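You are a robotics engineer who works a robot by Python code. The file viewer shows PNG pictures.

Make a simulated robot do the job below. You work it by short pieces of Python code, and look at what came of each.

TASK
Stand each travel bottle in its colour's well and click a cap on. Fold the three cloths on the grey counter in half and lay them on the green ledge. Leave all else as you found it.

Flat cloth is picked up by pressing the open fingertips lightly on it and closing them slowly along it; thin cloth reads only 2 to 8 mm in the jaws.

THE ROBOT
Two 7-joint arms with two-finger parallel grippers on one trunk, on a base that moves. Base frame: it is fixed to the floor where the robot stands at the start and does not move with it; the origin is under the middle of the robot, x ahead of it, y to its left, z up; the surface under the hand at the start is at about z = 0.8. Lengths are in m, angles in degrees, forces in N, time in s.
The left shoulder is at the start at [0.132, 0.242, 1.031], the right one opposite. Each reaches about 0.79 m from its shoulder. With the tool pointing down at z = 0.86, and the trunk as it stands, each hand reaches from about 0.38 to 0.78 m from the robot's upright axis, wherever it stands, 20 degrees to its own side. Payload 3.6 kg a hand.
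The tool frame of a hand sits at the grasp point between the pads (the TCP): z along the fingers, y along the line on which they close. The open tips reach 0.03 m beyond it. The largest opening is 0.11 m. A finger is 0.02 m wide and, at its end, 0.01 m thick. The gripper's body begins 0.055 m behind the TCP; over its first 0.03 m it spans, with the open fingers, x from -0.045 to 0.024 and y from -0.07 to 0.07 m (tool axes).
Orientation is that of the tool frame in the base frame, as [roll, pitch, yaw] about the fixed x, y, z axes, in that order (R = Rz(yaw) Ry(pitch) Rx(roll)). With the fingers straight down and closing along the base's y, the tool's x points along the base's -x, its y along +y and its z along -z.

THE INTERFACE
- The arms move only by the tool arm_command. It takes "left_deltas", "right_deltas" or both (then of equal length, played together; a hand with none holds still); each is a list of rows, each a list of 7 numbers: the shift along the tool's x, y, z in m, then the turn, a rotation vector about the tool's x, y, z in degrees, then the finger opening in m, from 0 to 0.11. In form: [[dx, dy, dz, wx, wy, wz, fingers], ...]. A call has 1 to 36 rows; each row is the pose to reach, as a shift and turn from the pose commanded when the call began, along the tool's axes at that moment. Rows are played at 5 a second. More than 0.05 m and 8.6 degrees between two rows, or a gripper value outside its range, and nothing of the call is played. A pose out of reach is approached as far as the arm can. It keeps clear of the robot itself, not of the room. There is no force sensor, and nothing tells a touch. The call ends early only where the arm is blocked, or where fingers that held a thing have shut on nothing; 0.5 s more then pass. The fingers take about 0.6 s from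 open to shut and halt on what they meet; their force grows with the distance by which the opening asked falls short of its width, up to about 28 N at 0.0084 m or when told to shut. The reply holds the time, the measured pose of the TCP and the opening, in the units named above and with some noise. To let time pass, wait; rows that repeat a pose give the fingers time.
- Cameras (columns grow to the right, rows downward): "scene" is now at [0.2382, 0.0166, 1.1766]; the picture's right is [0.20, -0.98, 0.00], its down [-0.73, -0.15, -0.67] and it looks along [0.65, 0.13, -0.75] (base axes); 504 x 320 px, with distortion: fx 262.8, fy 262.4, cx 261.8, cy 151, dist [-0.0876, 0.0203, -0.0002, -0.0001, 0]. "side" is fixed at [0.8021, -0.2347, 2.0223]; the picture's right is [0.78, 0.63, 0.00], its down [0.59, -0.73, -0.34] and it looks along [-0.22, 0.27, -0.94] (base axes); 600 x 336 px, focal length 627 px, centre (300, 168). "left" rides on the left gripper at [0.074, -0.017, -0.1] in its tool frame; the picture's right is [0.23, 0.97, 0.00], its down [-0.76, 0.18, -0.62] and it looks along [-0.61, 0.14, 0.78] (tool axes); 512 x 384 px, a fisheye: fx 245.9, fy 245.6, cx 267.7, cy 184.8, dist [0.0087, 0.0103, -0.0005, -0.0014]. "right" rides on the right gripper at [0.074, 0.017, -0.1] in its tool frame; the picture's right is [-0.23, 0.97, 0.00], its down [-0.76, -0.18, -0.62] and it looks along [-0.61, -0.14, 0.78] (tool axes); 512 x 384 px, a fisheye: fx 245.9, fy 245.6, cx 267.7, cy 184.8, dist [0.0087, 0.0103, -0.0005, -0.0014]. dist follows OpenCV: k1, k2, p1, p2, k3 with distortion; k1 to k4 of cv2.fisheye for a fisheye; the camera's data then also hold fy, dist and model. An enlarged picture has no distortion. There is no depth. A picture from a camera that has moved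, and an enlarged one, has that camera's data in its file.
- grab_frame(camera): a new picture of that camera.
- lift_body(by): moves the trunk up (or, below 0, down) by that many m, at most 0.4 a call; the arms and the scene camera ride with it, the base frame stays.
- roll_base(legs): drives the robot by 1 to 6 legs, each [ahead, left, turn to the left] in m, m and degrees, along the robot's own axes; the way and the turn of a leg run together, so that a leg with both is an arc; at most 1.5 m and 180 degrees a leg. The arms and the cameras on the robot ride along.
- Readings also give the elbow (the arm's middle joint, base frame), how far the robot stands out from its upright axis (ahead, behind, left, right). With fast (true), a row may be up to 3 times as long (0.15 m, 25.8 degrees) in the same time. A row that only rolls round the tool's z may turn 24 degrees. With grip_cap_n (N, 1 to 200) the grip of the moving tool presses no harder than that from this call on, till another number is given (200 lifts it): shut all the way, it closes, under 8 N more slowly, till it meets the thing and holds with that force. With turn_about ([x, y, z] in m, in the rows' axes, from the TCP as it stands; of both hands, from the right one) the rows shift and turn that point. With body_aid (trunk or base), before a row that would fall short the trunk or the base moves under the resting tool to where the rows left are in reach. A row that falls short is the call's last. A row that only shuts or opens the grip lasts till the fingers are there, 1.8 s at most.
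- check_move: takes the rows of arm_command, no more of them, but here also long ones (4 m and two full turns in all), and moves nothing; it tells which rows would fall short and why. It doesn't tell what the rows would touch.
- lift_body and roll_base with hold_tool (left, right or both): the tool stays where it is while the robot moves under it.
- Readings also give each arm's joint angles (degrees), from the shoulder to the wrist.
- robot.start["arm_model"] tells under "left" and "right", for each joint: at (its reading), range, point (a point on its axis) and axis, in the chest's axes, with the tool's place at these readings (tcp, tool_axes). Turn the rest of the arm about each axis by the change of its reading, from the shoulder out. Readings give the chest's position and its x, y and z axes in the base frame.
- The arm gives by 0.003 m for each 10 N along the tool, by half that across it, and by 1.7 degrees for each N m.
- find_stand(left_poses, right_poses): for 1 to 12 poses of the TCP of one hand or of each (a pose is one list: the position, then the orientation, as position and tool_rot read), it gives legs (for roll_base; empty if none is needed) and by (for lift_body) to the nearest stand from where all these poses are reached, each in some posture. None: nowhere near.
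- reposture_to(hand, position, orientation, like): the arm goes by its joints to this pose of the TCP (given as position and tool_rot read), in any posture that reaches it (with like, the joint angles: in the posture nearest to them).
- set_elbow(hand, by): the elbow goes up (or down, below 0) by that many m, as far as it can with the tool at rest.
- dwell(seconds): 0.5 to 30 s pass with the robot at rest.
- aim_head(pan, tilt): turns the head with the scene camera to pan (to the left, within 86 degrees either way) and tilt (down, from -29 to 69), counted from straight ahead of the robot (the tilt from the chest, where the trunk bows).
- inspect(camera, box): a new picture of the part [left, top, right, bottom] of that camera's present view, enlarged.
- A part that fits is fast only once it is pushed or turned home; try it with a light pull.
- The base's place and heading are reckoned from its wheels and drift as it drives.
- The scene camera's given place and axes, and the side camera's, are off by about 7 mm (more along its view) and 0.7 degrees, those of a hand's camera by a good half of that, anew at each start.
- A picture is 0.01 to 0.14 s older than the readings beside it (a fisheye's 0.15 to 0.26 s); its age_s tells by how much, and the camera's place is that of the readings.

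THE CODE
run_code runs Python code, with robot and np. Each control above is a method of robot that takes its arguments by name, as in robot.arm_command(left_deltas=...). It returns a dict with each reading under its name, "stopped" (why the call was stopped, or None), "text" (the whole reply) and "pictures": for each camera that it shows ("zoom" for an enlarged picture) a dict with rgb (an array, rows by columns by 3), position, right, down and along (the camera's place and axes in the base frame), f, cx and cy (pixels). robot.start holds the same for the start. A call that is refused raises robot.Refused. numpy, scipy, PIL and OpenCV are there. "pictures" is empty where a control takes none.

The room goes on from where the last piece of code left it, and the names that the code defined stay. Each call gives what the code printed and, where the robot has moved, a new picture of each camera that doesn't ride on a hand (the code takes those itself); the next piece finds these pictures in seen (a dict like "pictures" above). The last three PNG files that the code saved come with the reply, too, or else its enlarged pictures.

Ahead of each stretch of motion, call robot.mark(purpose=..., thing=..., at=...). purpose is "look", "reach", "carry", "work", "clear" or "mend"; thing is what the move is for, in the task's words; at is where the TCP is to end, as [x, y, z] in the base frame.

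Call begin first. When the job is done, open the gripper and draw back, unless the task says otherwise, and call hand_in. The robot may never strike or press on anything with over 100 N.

Request:
begin()

```text
The code runs in /workdir/runs/start0.
time_s: 0.0
left_position: [0.4473, 0.2904, 1.024]
left_tool_rot: [179.5, 0.1, 179.8]
left_grip_width: 0.1098
left_joint angles: [149.1, 61.6, -102.8, 116.1, 163.7, -129.1, 101.6]
left_elbow: [0.267, 0.5029, 1.139]
right_position: [0.4922, -0.0565, 0.9851]
right_tool_rot: [-179.7, 0.0, 179.8]
right_grip_width: 0.1098
right_joint angles: [137.4, 21.5, -98.8, 100.1, -97.0, 106.8, -137.8]
right_elbow: [0.396, -0.329, 1.173]
trunk travel left (down, up): [-0.15, 0.613]
robot x, y, heading: [0.0011, 0.0026, -0.2]
stands out: [0.55, 0.27, 0.57, 0.39]
chest position: [0.1133, 0.0002, 1.0366]
chest axes: [[0.9497, 0.0, -0.3133], [0.0, 1.0, -0.0001], [0.3133, 0.0001, 0.9497]]
head pan, tilt: [11.3, 48.1]
at 0 s; pictures: scene, side
```

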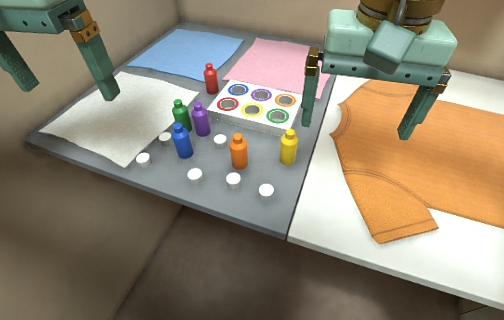

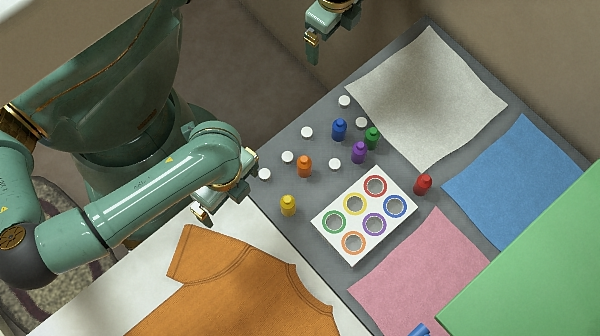

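```python
import json
from PIL import Image
s=robot.start
for k,v in s.items():
    if k=='pictures':
        for c,p in v.items():
            print(c,{a:(b if a!='rgb' else b.shape) for a,b in p.items()})
    else: print(k,v)
r=robot.inspect(camera='side',box=[240,80,460,280])
r=robot.inspect(camera='scene',box=[120,50,330,210])
```

```text
stopped None
text time_s: 0.0
left_position: [0.4473, 0.2904, 1.024]
left_tool_rot: [179.5, 0.1, 179.8]
left_grip_width: 0.1098
left_joint angles: [149.1, 61.6, -102.8, 116.1, 163.7, -129.1, 101.6]
left_elbow: [0.267, 0.5029, 1.139]
right_position: [0.4922, -0.0565, 0.9851]
right_tool_rot: [-179.7, 0.0, 179.8]
right_grip_width: 0.1098
right_joint angles: [137.4, 21.5, -98.8, 100.1, -97.0, 106.8, -137.8]
right_elbow: [0.396, -0.329, 1.173]
trunk travel left (down, up): [-0.15, 0.613]
robot x, y, heading: [0.0011, 0.0026, -0.2]
stands out: [0.55, 0.27, 0.57, 0.39]
chest position: [0.1133, 0.0002, 1.0366]
chest axes: [[0.9497, 0.0, -0.3133], [0.0, 1.0, -0.0001], [0.3133, 0.0001, 0.9497]]
head pan, tilt: [11.3, 48.1]
time_s 0.0
left_position [0.4473, 0.2904, 1.024]
left_tool_rot [179.5, 0.1, 179.8]
left_grip_width 0.1098
left_joint angles [149.1, 61.6, -102.8, 116.1, 163.7, -129.1, 101.6]
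left_elbow [0.267, 0.5029, 1.139]
right_position [0.4922, -0.0565, 0.9851]
right_tool_rot [-179.7, 0.0, 179.8]
right_grip_width 0.1098
right_joint angles [137.4, 21.5, -98.8, 100.1, -97.0, 106.8, -137.8]
right_elbow [0.396, -0.329, 1.173]
trunk travel left (down, up) [-0.15, 0.613]
robot x, y, heading [0.0011, 0.0026, -0.2]
stands out [0.55, 0.27, 0.57, 0.39]
chest position [0.1133, 0.0002, 1.0366]
chest axes [[0.9497, 0.0, -0.3133], [0.0, 1.0, -0.0001], [0.3133, 0.0001, 0.9497]]
head pan, tilt [11.3, 48.1]
scene {'position': array([0.2382, 0.0166, 1.1766]), 'right': array([ 0.1958, -0.9806,  0.    ]), 'down': array([-0.7308, -0.1459, -0.6668]), 'along': array([ 0.6539,  0.1306, -0.7452]), 'f': 262.8, 'cx': 261.8, 'cy': 151.0, 'fy': 262.4, 'dist': array([-0.0876,  0.0203, -0.0002, -0.0001,  0.    ]), 'model': 'radial', 'age_s': 0.054, 'rgb': (320, 504, 3)}
right {'position': array([ 0.4189, -0.0382,  1.0862]), 'right': array([ 0.2305,  0.9731, -0.0046]), 'down': array([ 0.761 , -0.1773,  0.624 ]), 'along': array([ 0.6064, -0.1474, -0.7814]), 'f': 245.9, 'cx': 267.7, 'cy': 184.8, 'fy': 245.6, 'dist': array([ 0.0087,  0.0103, -0.0005, -0.0014]), 'model': 'fisheye', 'age_s': 0.204, 'rgb': (384, 512, 3)}
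left {'position': array([0.3731, 0.2722, 1.1233]), 'right': array([-0.2246,  0.9744,  0.0094]), 'down': array([0.7613, 0.1694, 0.6259]), 'along': array([ 0.6083,  0.1478, -0.7798]), 'f': 245.9, 'cx': 267.7, 'cy': 184.8, 'fy': 245.6, 'dist': array([ 0.0087,  0.0103, -0.0005, -0.0014]), 'model': 'fisheye', 'age_s': 0.196, 'rgb': (384, 512, 3)}
side {'position': array([ 0.8021, -0.2347,  2.0223]), 'right': array([0.7763, 0.6304, 0.    ]), 'down': array([ 0.5925, -0.7295, -0.3417]), 'along': array([-0.2154,  0.2652, -0.9398]), 'f': 627.0, 'cx': 300.0, 'cy': 168.0, 'age_s': 0.044, 'rgb': (336, 600, 3)}
arm_model {'left': {'at': [149.09, 61.63, -102.82, 116.12, 163.67, -129.15, 101.59], 'range': [[-66.0, 170.0], [-23.0, 147.0], [-147.0, 147.0], [2.0, 144.0], [-164.0, 164.0], [-164.0, 164.0], [-172.0, 172.0]], 'point': [[0.0192, 0.1736, 0.0001], [0.0192, 0.2416, 0.0001], [0.042, 0.3239, 0.0383], [0.1136, 0.5026, 0.1456], [0.1704, 0.4456, 0.1992], [0.2603, 0.2883, 0.2735], [0.2776, 0.2888, 0.2213]], 'axis': [[0.0, -1.0, -0.0001], [-0.8584, -0.0001, 0.5131], [-0.2437, -0.8799, -0.4079], [0.7368, 0.1055, -0.6678], [-0.4589, 0.8034, -0.3793], [-0.9627, 0.1715, 0.2093], [-0.3149, -0.0095, 0.9491]], 'slides': [False, False, False, False, False, False, False], 'tcp': [0.3201, 0.2901, 0.0932], 'tool_axes': [[-0.9491, 0.0028, -0.3149], [-0.0004, 1.0, 0.0099], [0.3149, 0.0095, -0.9491]]}, 'right': {'at': [137.42, 21.45, -98.84, 100.09, -97.04, 106.85, -137.81], 'range': [[-66.0, 170.0], [-23.0, 147.0], [-147.0, 147.0], [2.0, 144.0], [-164.0, 164.0], [-164.0, 164.0], [-172.0, 172.0]], 'point': [[0.0192, -0.1738, 0.0001], [0.0192, -0.2418, 0.0001], [0.0781, -0.2761, 0.0643], [0.226, -0.3292, 0.2187], [0.2682, -0.2456, 0.2429], [0.3155, -0.0557, 0.2507], [0.3328, -0.056, 0.1985]], 'axis': [[0.0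, -1.0, -0.0001], [0.7368, 0.0001, -0.6761], [0.6293, -0.3658, 0.6857], [-0.69, 0.1429, 0.7095], [0.2418, 0.9695, 0.0398], [-0.3922, 0.6408, -0.66], [0.3138, -0.0054, -0.9495]], 'slides': [False, False, False, False, False, False, False], 'tcp': [0.3751, -0.0568, 0.0703], 'tool_axes': [[-0.9495, 0.0033, -0.3138], [0.0048, 1.0, -0.0041], [0.3138, -0.0054, -0.9495]]}}
at 0 s; pictures: 002_zoom.png, 003_zoom.png
```

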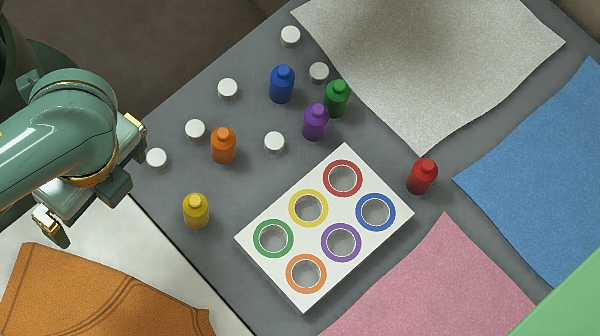

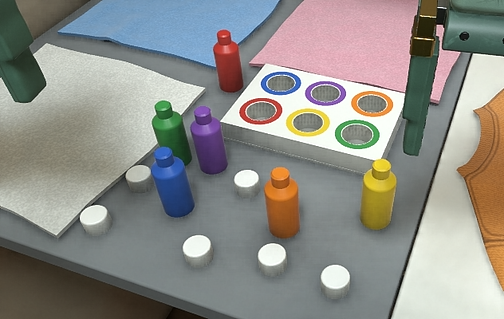

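```python
import cv2, os
from scipy.spatial.transform import Rotation as Rot
def camR(p): return np.array([p['right'],p['down'],p['along']]).T
def ray(p,u,v):
    K=np.array([[p['f'],0,p['cx']],[0,p.get('fy',p['f']),p['cy']],[0,0,1.]])
    pt=np.array([[[u,v]]],float)
    if p.get('model')=='fisheye': x,y=cv2.fisheye.undistortPoints(pt,K,np.array(p['dist'],float))[0,0]
    elif p.get('dist') is not None: x,y=cv2.undistortPoints(pt,K,np.array(p['dist'],float))[0,0]
    else: x,y=(u-p['cx'])/p['f'],(v-p['cy'])/p.get('fy',p['f'])
    d=camR(p)@np.array([x,y,1.]); return np.array(p['position'],float),d/np.linalg.norm(d)
def proj(p,X):
    X=np.atleast_2d(np.array(X,float)); c=(X-np.array(p['position']))@camR(p)
    K=np.array([[p['f'],0,p['cx']],[0,p.get('fy',p['f']),p['cy']],[0,0,1.]])
    if p.get('model')=='fisheye': uv=cv2.fisheye.projectPoints(c.reshape(-1,1,3),np.zeros(3),np.zeros(3),K,np.array(p['dist'],float))[0].reshape(-1,2)
    else:
        D=np.array(p['dist'],float) if p.get('dist') is not None else np.zeros(5)
        uv=cv2.projectPoints(c.reshape(-1,1,3),np.zeros(3),np.zeros(3),K,D)[0].reshape(-1,2)
    return uv if len(uv)>1 else uv[0]
def onz(p,u,v,z):
    o,d=ray(p,u,v); return o+d*(z-o[2])/d[2]
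def tri(obs):
    A=np.zeros((3,3));b=np.zeros(3);rs=[]
    for p,u,v in obs:
        o,d=ray(p,u,v);M=np.eye(3)-np.outer(d,d);A+=M;b+=M@o;rs.append((o,M))
    X=np.linalg.solve(A,b);return X,[round(float(np.linalg.norm(M@(X-o))),4) for o,M in rs]
def save(p,name,sc=1):
    im=Image.fromarray(p['rgb'] if isinstance(p,dict) else p)
    if sc!=1: im=im.resize((int(im.width*sc),int(im.height*sc)),Image.LANCZOS)
    im.save(name)
def grab(c): return robot.grab_frame(camera=c)['pictures'][c]
def zoom(c,box): return robot.inspect(camera=c,box=[int(b) for b in box])['pictures']['zoom']
np.set_printoptions(precision=4,suppress=True,linewidth=160)
L0=grab('left');R0=grab('right');S0=grab('scene');D0=grab('side')
save(L0,'l.png',2);save(R0,'r.png',2);save(D0,'d.png',2)
```

```text
at 0 s; pictures: l.png, r.png, d.png
```

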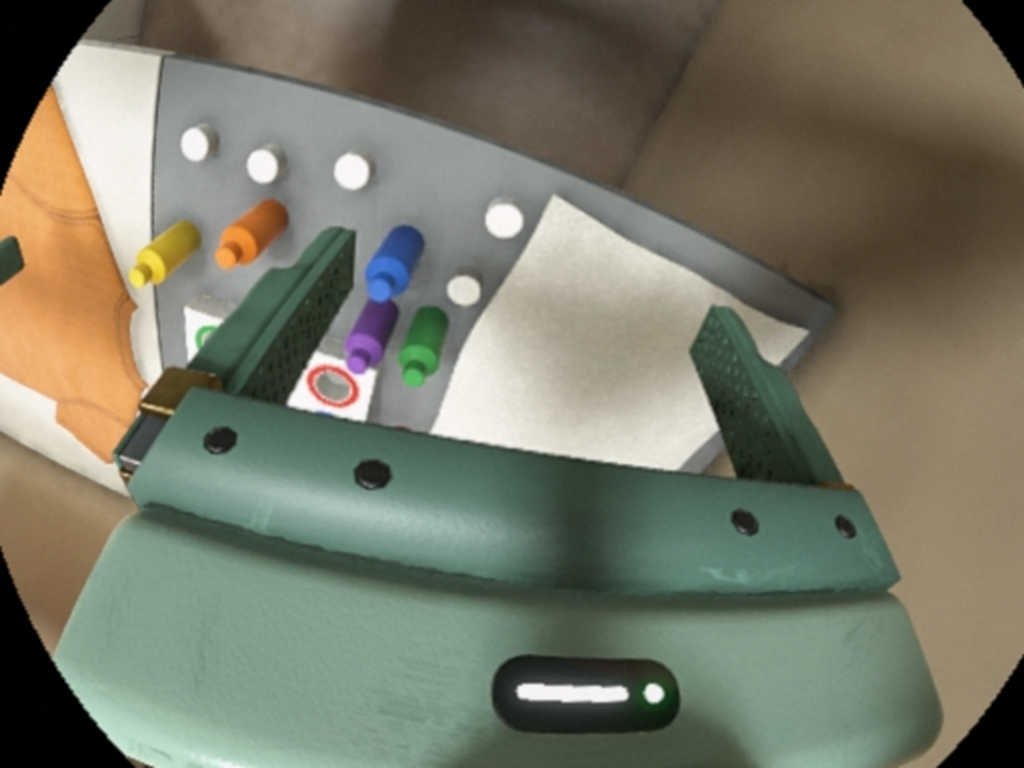

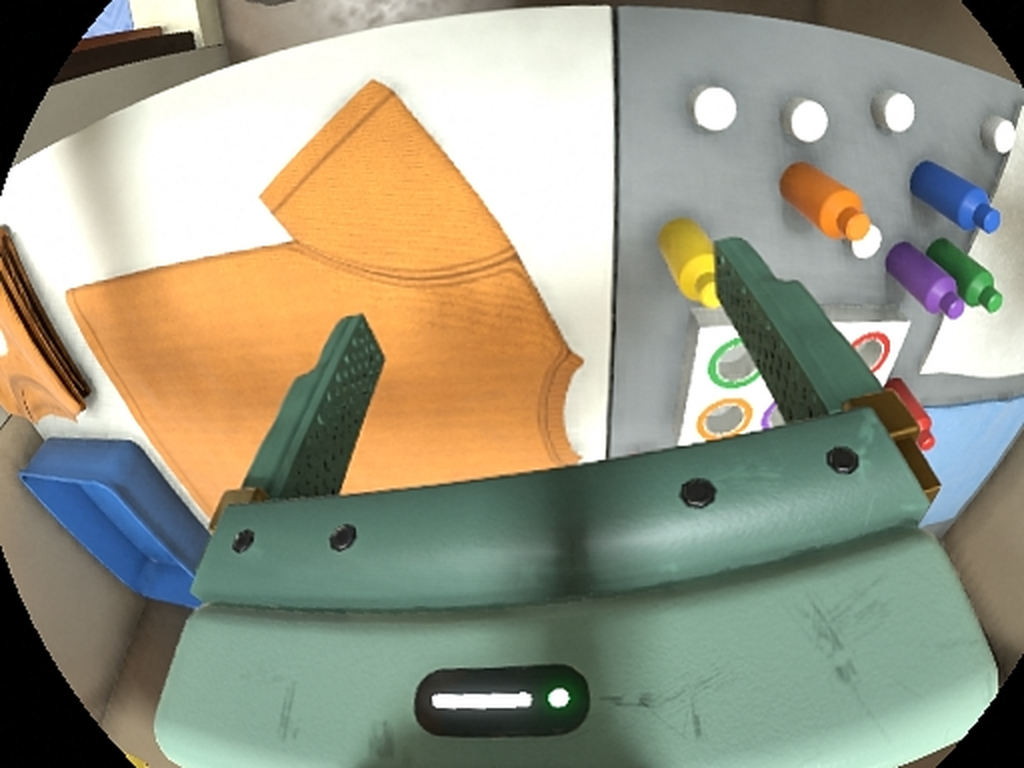

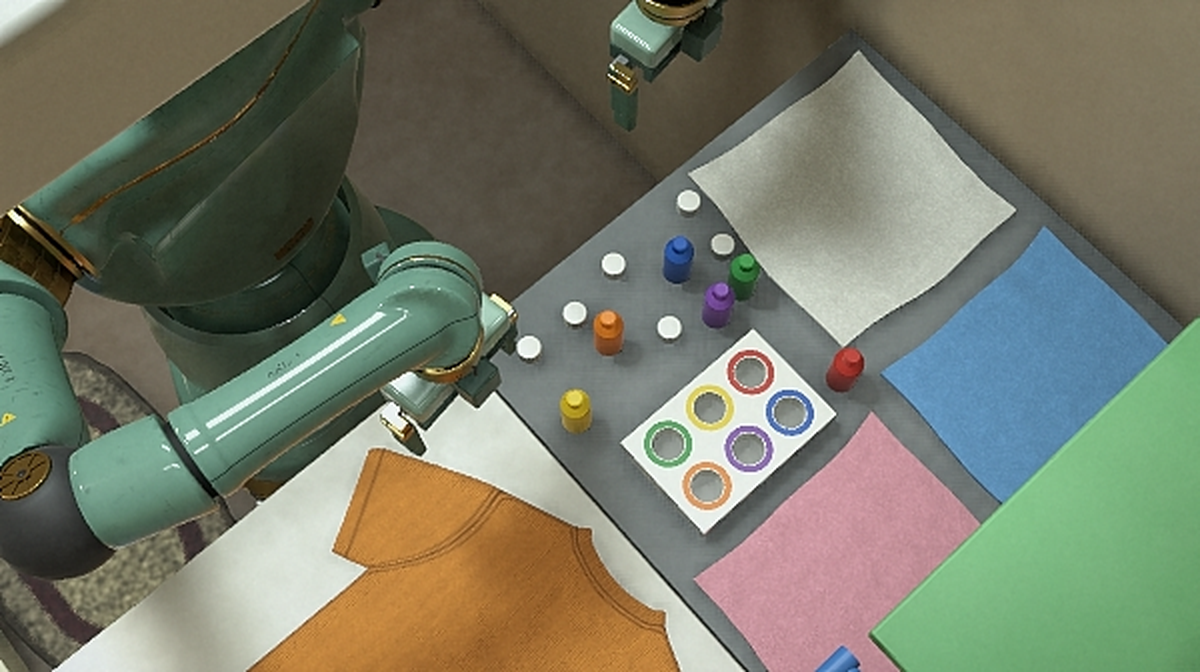

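```python
zs1=zoom('side',[300,90,410,200]); zs2=zoom('side',[240,110,350,230])
zc1=zoom('scene',[120,90,220,180]); zc2=zoom('scene',[210,110,310,210]); zc3=zoom('scene',[195,55,315,140])
robot.mark(purpose='look',thing='green ledge',at=[0.4473,0.2904,1.024])
r=robot.aim_head(pan=15,tilt=12)
print(r['text'])
save(zs1,'a.png');save(zs2,'b.png');save(zc3,'c.png')
```

```text
time_s: 1.4
left_position: [0.447, 0.2903, 1.0244]
left_tool_rot: [179.5, 0.0, 179.8]
left_grip_width: 0.1098
left_joint angles: [149.2, 61.6, -102.9, 116.1, 163.8, -129.2, 101.6]
left_elbow: [0.267, 0.5029, 1.139]
right_position: [0.4925, -0.0565, 0.985]
right_tool_rot: [-179.7, 0.0, 179.8]
right_grip_width: 0.1098
right_joint angles: [137.4, 21.4, -98.9, 100.0, -97.0, 106.9, -137.9]
right_elbow: [0.397, -0.329, 1.1731]
trunk travel left (down, up): [-0.15, 0.613]
robot x, y, heading: [0.0011, 0.0026, -0.2]
stands out: [0.55, 0.27, 0.57, 0.39]
chest position: [0.1133, 0.0002, 1.0366]
chest axes: [[0.9497, 0.0, -0.3133], [0.0, 1.0, -0.0001], [0.3133, 0.0001, 0.9497]]
head pan, tilt: [15.1, 12.1]
at 1 s; pictures: scene, side, a.png, b.png, c.png
```

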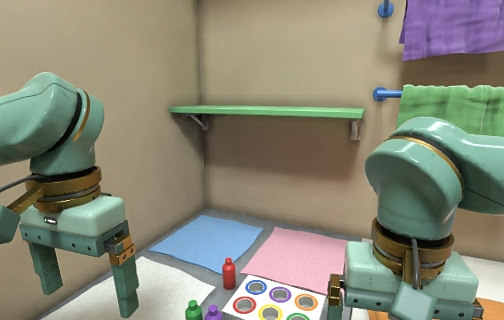

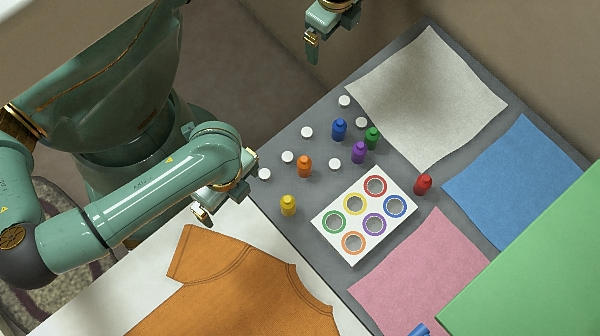

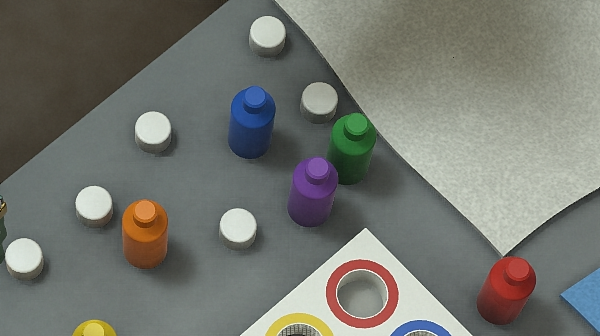

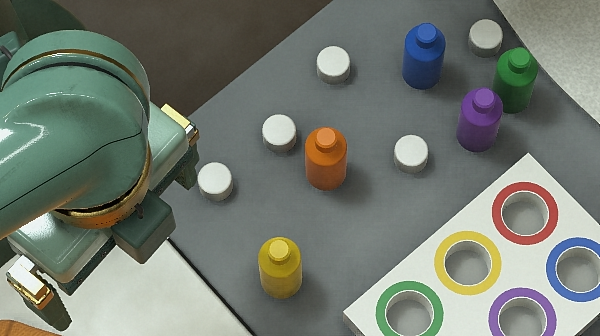

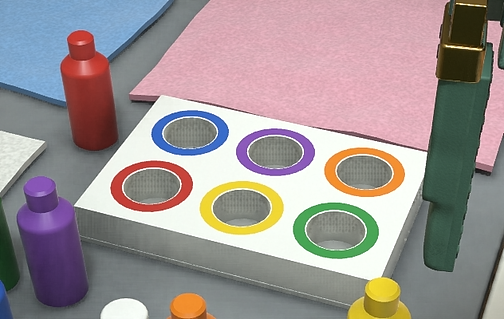

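```python
S1=seen['scene']
zl=zoom('left',[50,40,280,220]); zr=zoom('right',[320,20,512,230])
print({k:v for k,v in zl.items() if k!='rgb'},zl['rgb'].shape)
print({k:v for k,v in zc1.items() if k!='rgb'},zc1['rgb'].shape)
save(zl,'a.png',2);save(zr,'b.png',2)
save(np.hstack([zc1['rgb'],zc2['rgb']]),'c.png',1.5)
```

```text
{'position': array([0.3729, 0.2721, 1.1237]), 'right': array([-0.2246,  0.9744,  0.0095]), 'down': array([0.7617, 0.1695, 0.6254]), 'along': array([ 0.6078,  0.1478, -0.7802]), 'f': 344.4, 'cx': 492.3, 'cy': 386.2, 'age_s': 0.184} (512, 512, 3)
{'position': array([0.2382, 0.0166, 1.1766]), 'right': array([ 0.1958, -0.9806,  0.    ]), 'down': array([-0.7308, -0.1459, -0.6668]), 'along': array([ 0.6539,  0.1306, -0.7452]), 'f': 903.1, 'cx': 574.7, 'cy': 216.2, 'age_s': 0.054} (319, 504, 3)
at 1 s; pictures: a.png, b.png, c.png
```

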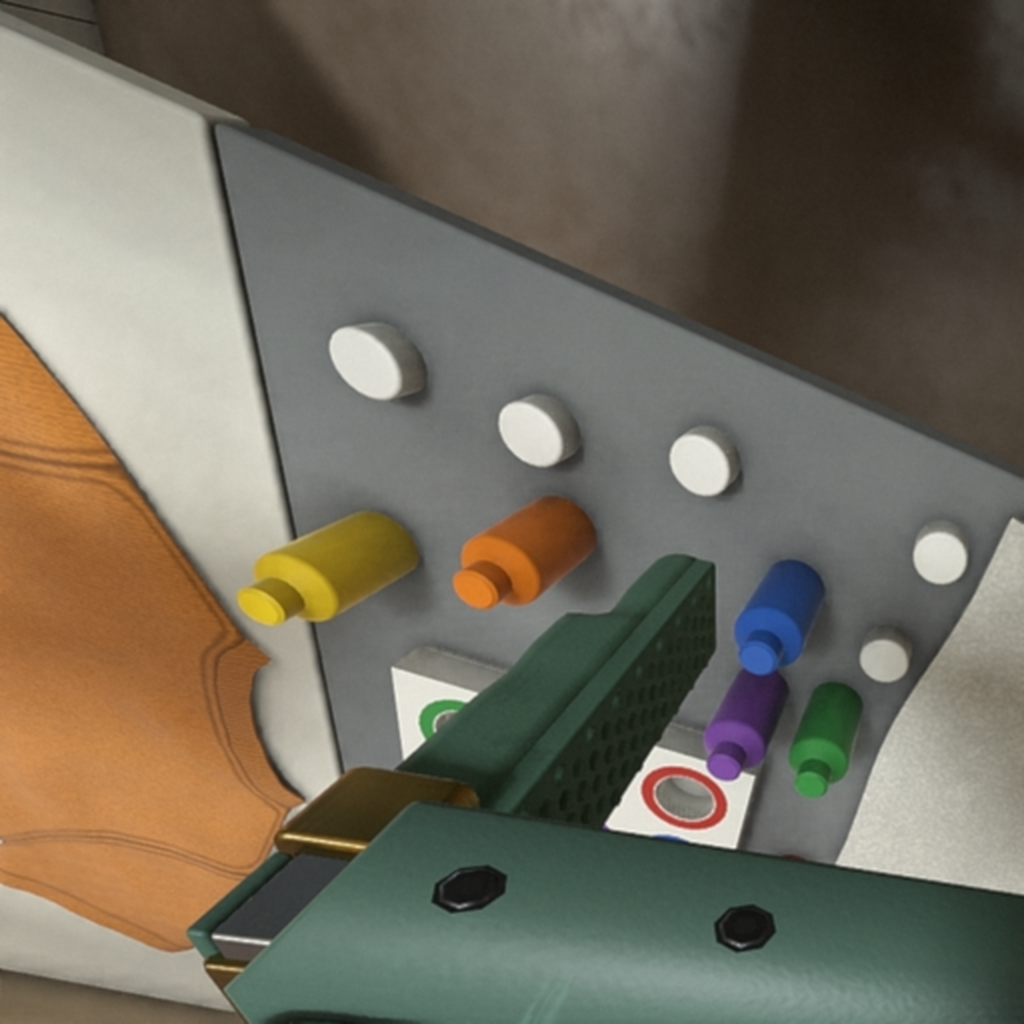

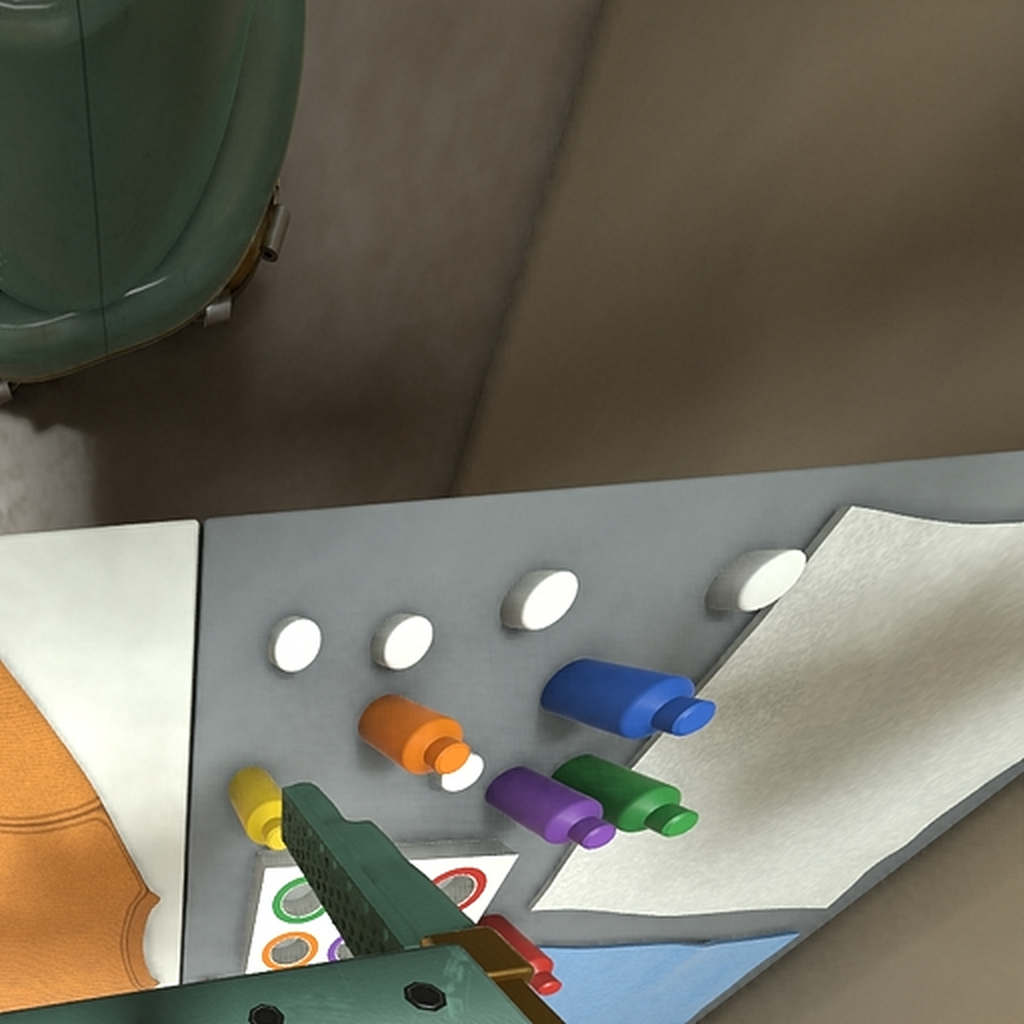

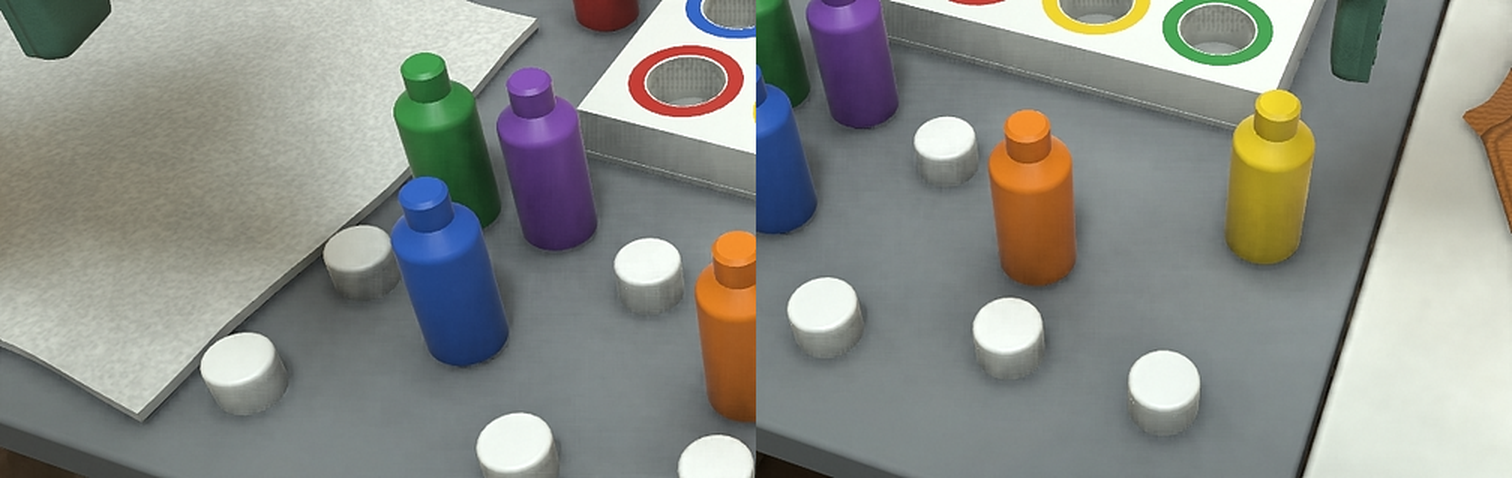

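```python
from scipy.optimize import least_squares
obs=[]
def add(p,cam,sc,off,d):
    for k,(u,v) in d.items(): obs.append((p,cam,k,(u-off+0.5)/sc-0.5,(v+0.5)/sc-0.5))
add(zl,'left',2,0,dict(c1=(364,362),c2=(530,432),c3=(700,462),c4=(940,555),c5=(885,659),by=(261,604),bo=(476,587),bb=(760,657),bp=(724,765),bg=(811,783),wr=(684,797)))
add(zr,'right',2,0,dict(c1=(297,644),c2=(408,641),c3=(547,599),c4=(772,580),bo=(452,756),bb=(692,716),bp=(598,834),bg=(680,822),br=(548,987),wo=(290,951)))
add(zc1,'scene',1.5,0,dict(c4=(239,359),c5=(357,250),c6=(648,261),c3=(514,438),bb=(423,193),bg=(423,66),bp=(530,81),wr=(686,80)))
add(zc2,'scene',1.5,756,dict(c6=(945,137),c3=(823,303),c2=(1008,323),c1=(1164,376),bo=(1027,125),by=(1278,103),wg=(1217,31)))
add(zc3,'scene',1,0,dict(wb=(190,132),wp=(275,152),wo=(365,173),wr=(151,185),wy=(241,207),wg=(336,230),br=(80,38),bp=(39,185),by=(382,290)))
add(zs1,'side',1,0,dict(c4=(267,33),c5=(319,99),c3=(153,129),c2=(93,203),c1=(24,256),c6=(238,226),bb=(256,96),bg=(356,124),bp=(318,168),bo=(145,210),br=(517,268),wr=(362,293)))
add(zs2,'side',1,0,dict(c1=(215,179),c2=(279,131),c3=(333,62),c6=(411,151),by=(280,249),bo=(326,137),wr=(524,212),wy=(468,262),wg=(409,313)))
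zs3=zoom('side',[305,160,425,270])
save(zs3,'a.png',2)
names=sorted(set(o[2] for o in obs))
for n in names:
    oo=[(o[0],o[3],o[4]) for o in obs if o[2]==n]
    if len(set(o[1] for o in obs if o[2]==n))>1: print(n,*tri(oo))
```

```text
bb [0.5354 0.219  0.8692] [0.0055, 0.0023, 0.0056, 0.003]
bg [0.5989 0.2449 0.8696] [0.0055, 0.0024, 0.007, 0.0026]
bo [0.5301 0.1109 0.8692] [0.0067, 0.0017, 0.0054, 0.002, 0.0022]
bp [0.5975 0.2055 0.8702] [0.007, 0.0038, 0.0049, 0.0057, 0.0037]
br [0.7419 0.2326 0.8677] [0.0052, 0.0068, 0.0024]
by [0.5555 0.029  0.8713] [0.0071, 0.0036, 0.003, 0.005]
c1 [0.4742 0.0516 0.8119] [0.0064, 0.0021, 0.0056, 0.0022, 0.0024]
c2 [0.4862 0.1104 0.8119] [0.0063, 0.0012, 0.0056, 0.0019, 0.0028]
c3 [0.4827 0.1793 0.8123] [0.007, 0.0028, 0.0053, 0.0046, 0.0031, 0.0028]
c4 [0.4984 0.2857 0.8121] [0.0054, 0.0021, 0.0061, 0.0032]
c5 [0.5566 0.2687 0.8129] [0.005, 0.0059, 0.0041]
c6 [0.5739 0.1627 0.8112] [0.0034, 0.0037, 0.0035, 0.0035]
wg [0.6504 0.0635 0.8213] [0.0025, 0.0023, 0.0047]
wo [0.7463 0.059  0.7885] [0.0026, 0.0026]
wr [0.6662 0.1714 0.8239] [0.008, 0.0054, 0.0057, 0.0036, 0.0031]
wy [0.6596 0.1185 0.8216] [0.0037, 0.0037]
at 1 s; pictures: a.png
```

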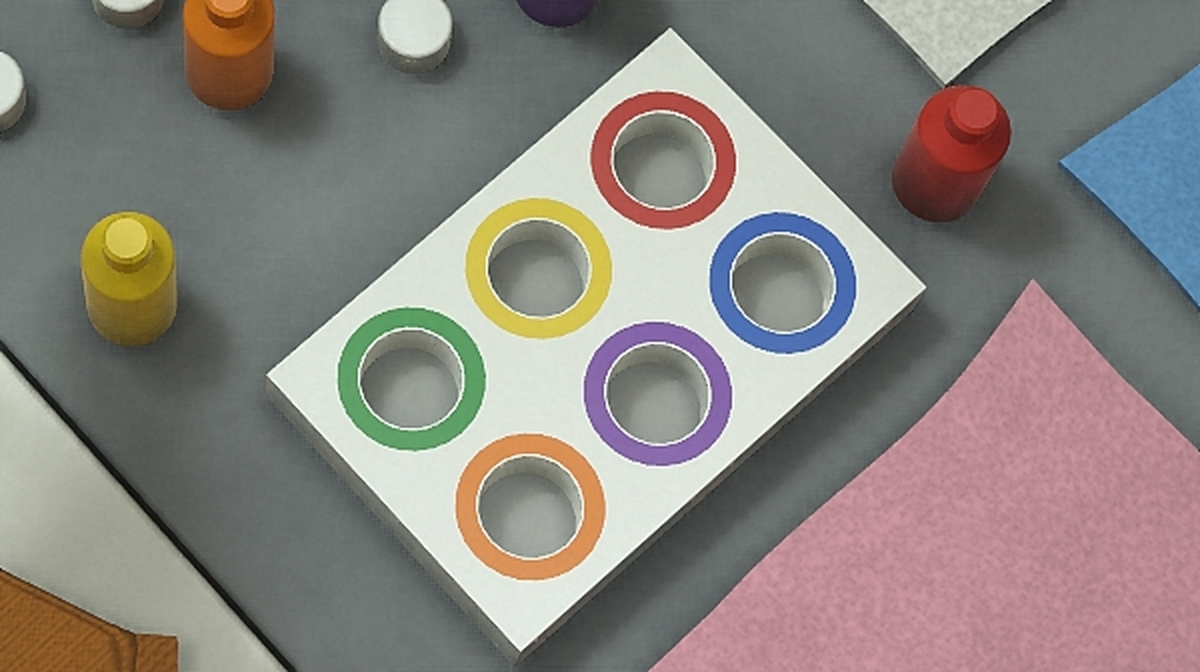

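```python
add(zs3,'side',2,0,dict(wr=(663,160),wy=(538,268),wg=(411,379),wb=(783,282),wp=(658,393),wo=(531,506),kNL=(671,28),kNR=(266,376),kFL=(926,288),pNL=(1033,279),whFR=(946,84),br=(972,110),by=(127,239)))
add(zc3,'scene',1,0,dict(kNL=(75,208),kFL=(161,96),pNL=(130,95),whFR=(46,141)))
add(zc1,'scene',1.5,0,dict(kNL=(578,110),whFR=(537,18),whNR=(139,413)))
add(zr,'right',2,0,dict(whNR=(851,507),whFR=(533,909),kNL=(518,854),cn=(205,521)))
add(zl,'left',2,0,dict(whNR=(1014,519),cn=(218,125),kNR=(393,667)))
def corr(p,e):
    # e: dpos (3, cam axes), drot (3, cam axes)
    q=dict(p);R=camR(p);q['position']=np.array(p['position'])+R@e[:3]
    R2=R@Rot.from_rotvec(e[3:]).as_matrix();q['right'],q['down'],q['along']=R2.T;return q
cams=['left','right','scene','side']
sig={'left':(0.004,0.007),'right':(0.004,0.007),'scene':(0.006,0.012),'side':(0.007,0.012)}
def bundle(obs,extra=None):
    names=sorted(set(o[2] for o in obs))
    X0=[]
    for n in names:
        oo=[(o[0],o[3],o[4]) for o in obs if o[2]==n]
        X0.append(tri(oo)[0] if len(set(tuple(np.round(o[0]['position'],2)) for o in oo))>1 else onz(*oo[0],0.82))
    x0=np.r_[np.zeros(6*len(cams)),np.ravel(X0)]
    def res(x):
        E={c:x[6*i:6*i+6] for i,c in enumerate(cams)};P=dict(zip(names,x[6*len(cams):].reshape(-1,3)))
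        r=[]
        for p,c,n,u,v in obs: r+=list((proj(corr(p,E[c]),P[n])-[u,v])/0.8)
        for c in cams: r+=list(E[c][:3]/sig[c][0])+list(E[c][3:]/sig[c][1])
        for g in 'bcw':
            zz=np.array([P[n][2] for n in names if n[0]==g and len(n)==2 and n!='cn']+([P[n][2] for n in names if n[0]=='k'] if g=='w' else []))
            r+=list((zz-zz.mean())/0.0003)
        if extra: r+=extra(P,E)
        return np.array(r)
    s=least_squares(res,x0,loss='soft_l1',x_scale=0.01);x=s.x
    return {c:x[6*i:6*i+6] for i,c in enumerate(cams)},dict(zip(names,x[6*len(cams):].reshape(-1,3))),s
E,P,sol=bundle(obs)
for c in cams: print(c,E[c][:3],np.degrees(E[c][3:]))
for n in P: print(n,P[n])
print(np.sqrt(np.mean(sol.fun[:2*len(obs)]**2))*0.8)
```

```text
left [0.0015 0.0041 0.0004] [ 0.1946 -0.1825 -0.3826]
right [-0.0005 -0.0006 -0.0006] [-0.0631  0.3313 -0.1336]
scene [ 0.0008  0.0039 -0.0019] [0.135 0.804 0.435]
side [-0.001   0.0049  0.0027] [ 0.3179 -0.1945  0.1125]
bb [0.5337 0.2159 0.8718]
bg [0.5968 0.2419 0.8721]
bo [0.5277 0.1082 0.8721]
bp [0.5961 0.2015 0.872 ]
br [0.7356 0.2259 0.8721]
by [0.5545 0.0242 0.8719]
c1 [0.4719 0.0492 0.8156]
c2 [0.4839 0.1076 0.8156]
c3 [0.4806 0.1754 0.8155]
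c4 [0.4967 0.2821 0.8155]
c5 [0.5552 0.2648 0.8154]
c6 [0.5695 0.156  0.8155]
cn [0.4101 0.0084 0.7962]
kFL [0.756  0.1852 0.8251]
kNL [0.6379 0.2045 0.8251]
kNR [0.6089 0.0277 0.8252]
pNL [0.7812 0.2161 0.8058]
wb [0.7193 0.1573 0.8253]
wg [0.645  0.0559 0.8251]
whFR [0.7194 0.2541 0.8062]
whNR [0.4755 0.3123 0.8046]
wo [0.7004 0.0466 0.8252]
wp [0.7098 0.102  0.8252]
wr [0.6638 0.1665 0.8256]
wy [0.6546 0.1114 0.8253]
0.470380665155105
at 1 s; pictures: none, as the robot has not moved
```

```python
def C(p,c): return corr(p,E[c])
def px(u,v,sc=1,off=0): return ((u-off+0.5)/sc-0.5,(v+0.5)/sc-0.5)
q=C(zs3,'side')
print('well inner',np.linalg.norm(onz(q,*px(479,506,2),.825)-onz(q,*px(583,506,2),.825)),'ring',np.linalg.norm(onz(q,*px(456,506,2),.825)-onz(q,*px(606,506,2),.825)))
print('bottle',np.linalg.norm(onz(q,*px(82,262,2),.85)-onz(q,*px(176,262,2),.85)),'neck',np.linalg.norm(onz(q,*px(102,243,2),.87)-onz(q,*px(152,243,2),.87)))
print('cap',np.linalg.norm(onz(q,*px(378,30,2),.812)-onz(q,*px(453,30,2),.812)))
def circ(c,r,z): 
    t=np.linspace(0,2*np.pi,60);return np.c_[c[0]+r*np.cos(t),c[1]+r*np.sin(t),np.full(60,z)]
def overlay(p,curves,sc=2,name=None,col=(255,0,255)):
    im=cv2.resize(np.ascontiguousarray(p['rgb']),None,fx=sc,fy=sc,interpolation=cv2.INTER_CUBIC)
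    for cv in curves:
        uv=(np.atleast_2d(proj(p,cv))+0.5)*sc-0.5
        if len(uv)==1: cv2.drawMarker(im,tuple(int(round(a)) for a in uv[0]),col,cv2.MARKER_CROSS,10,1)
        else: cv2.polylines(im,[np.round(uv*16).astype(np.int32)],False,col,1,cv2.LINE_AA,4)
    if name: Image.fromarray(im).save(name)
    return im
cur=[]
for b in ['bo','by','bp','bb']: cur+=[circ(P[b],.015,.797),circ(P[b],.015,.855),circ(P[b],.008,.872),circ(P[b],.008,.860)]
for c in ['c1','c2','c3','c6']: cur+=[circ(P[c],.0125,.797),circ(P[c],.0125,.8155)]
overlay(C(zc2,'scene'),cur,2.5,'a.png')
zsh=zoom('scene',[150,70,400,170]); save(zsh,'b.png',2.5)
zsd=zoom('side',[320,0,600,336]); save(zsd,'c.png',2.5)
print(zsd['rgb'].shape)
```

```text
well inner 0.03305878226439392 ring 0.04768093610593405
bottle 0.029954251943991723 neck 0.015688579346766388
cap 0.025215578234369887
(336, 600, 3)
at 1 s; pictures: a.png, b.png, c.png
```

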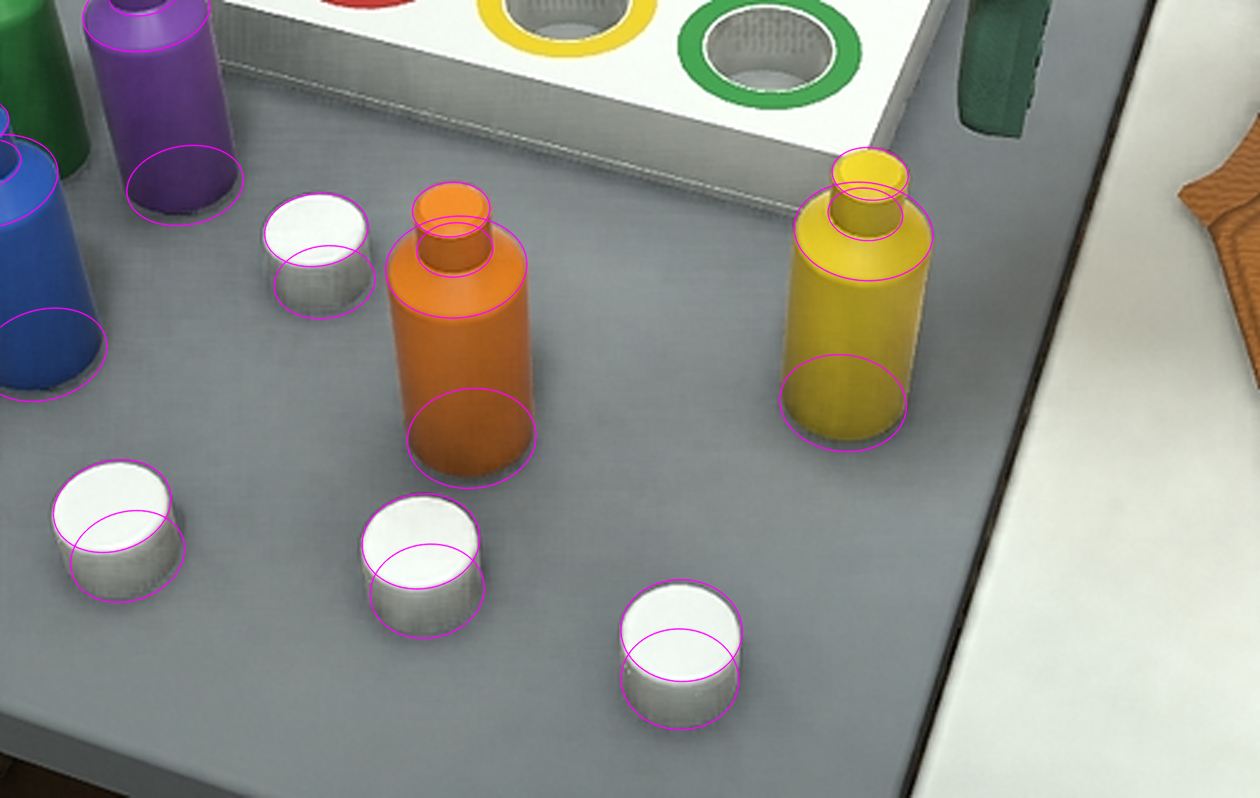

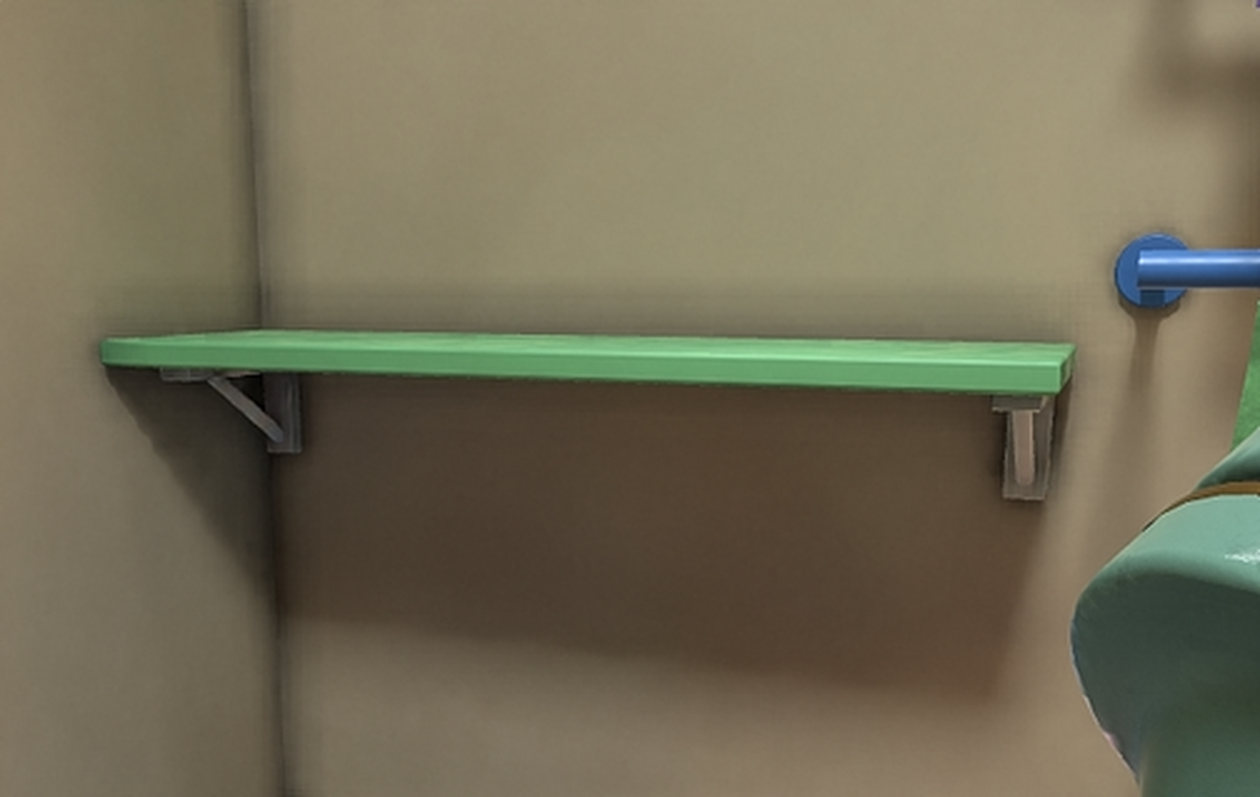

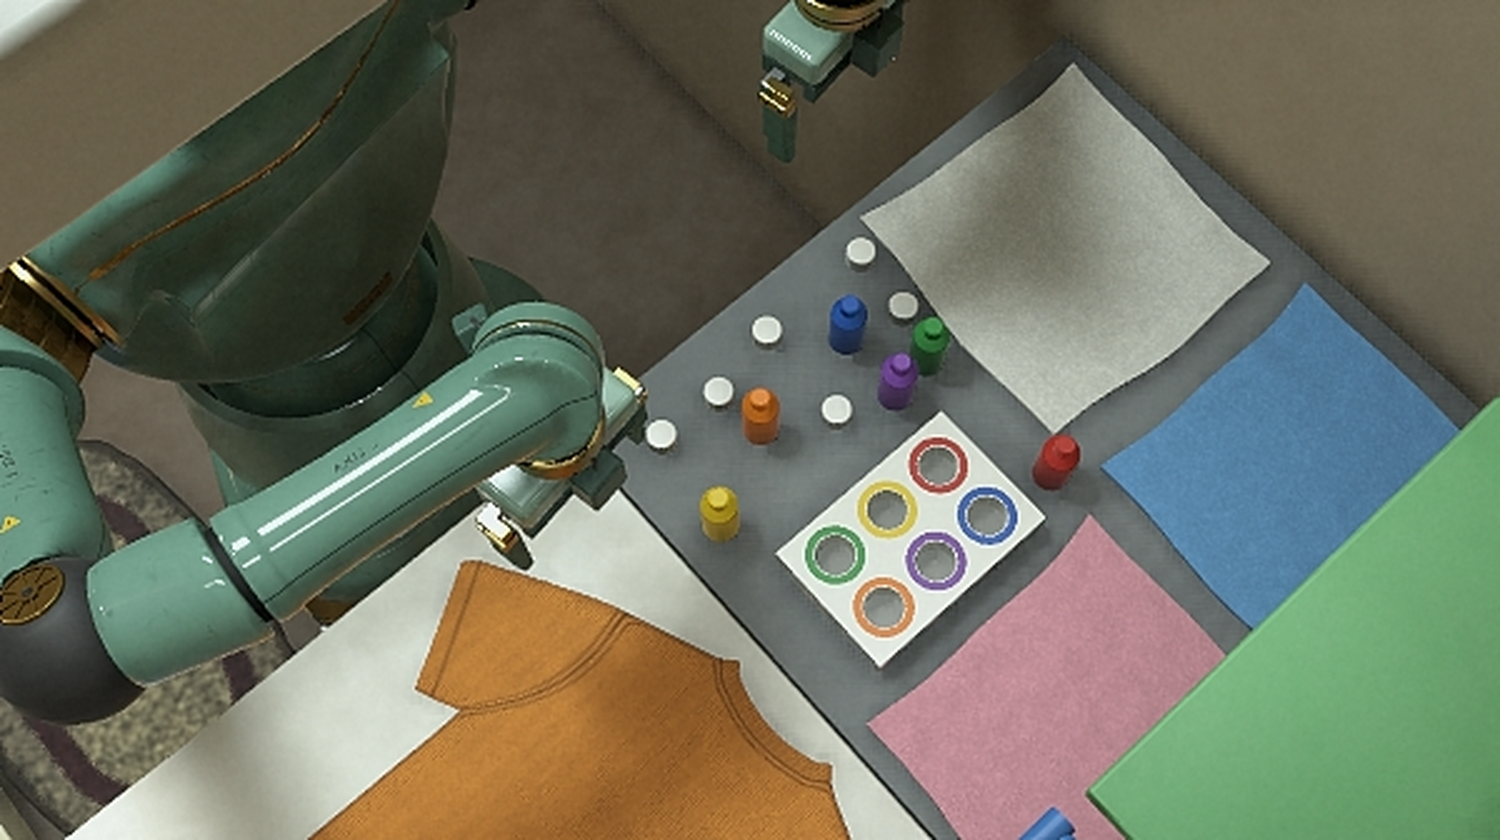

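```python
qs=C(zsh,'scene');qd=C(zsd,'side');q0=C(S0,'scene');q1=C(S1,'scene')
X,e=tri([(qs,*px(1062,363,2.5)),(qd,*px(1089,793,2.5))]);print('ledge front right top',X,e)
zl_=X[2]
print('front edge far left (side)',onz(qd,*px(1498,399,2.5),zl_), 'right edge',onz(qd,*px(1132,839,2.5),zl_))
def onx(p,u,v,x):
    o,d=ray(p,u,v);return o+d*(x-o[0])/d[0]
def ony(p,u,v,y):
    o,d=ray(p,u,v);return o+d*(y-o[1])/d[1]
print('FL',onx(qs,*px(103,341,2.5),X[0]),'bottom',onx(qs,*px(1062,393,2.5),X[0]),'back right',ony(qs,*px(1075,345,2.5),X[1]))
for n,(u,v) in dict(whNR=(861,216),whNL=(1074,63),whFL=(1270,262),whFR=(1054,431),bNR=(1101,467),bNL=(1305,283),pNL=(1090,515),pNR=(867,724),cNL=(1066,35),cL=(1480,412)).items():
    print(n,onz(qd,*px(u,v,2.5),.803))
zk=zoom('scene',[130,190,380,310]);save(zk,'a.png',2.5)
save(S0,'b.png',2.5)
```

```text
ledge front right top [ 0.8733 -0.0517  1.1964] [0.0015, 0.0015]
front edge far left (side) [0.9274 0.2693 1.1964] right edge [ 0.9032 -0.0584  1.1964]
FL [0.8733 0.4375 1.2034] bottom [ 0.8733 -0.0512  1.1833] back right [ 0.8468 -0.0517  1.206 ]
whNR [0.4719 0.3152 0.803 ]
whNL [0.5269 0.5583 0.803 ]
whFL [0.7717 0.5005 0.803 ]
whFR [0.7169 0.2579 0.803 ]
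bNR [0.7648 0.2564 0.803 ]
bNL [0.8056 0.5024 0.803 ]
pNL [0.7811 0.2171 0.803 ]
pNR [ 0.7437 -0.0294  0.803 ]
cNL [0.5042 0.5781 0.803 ]
cL [0.9808 0.4929 0.803 ]
at 1 s; pictures: a.png, b.png
```

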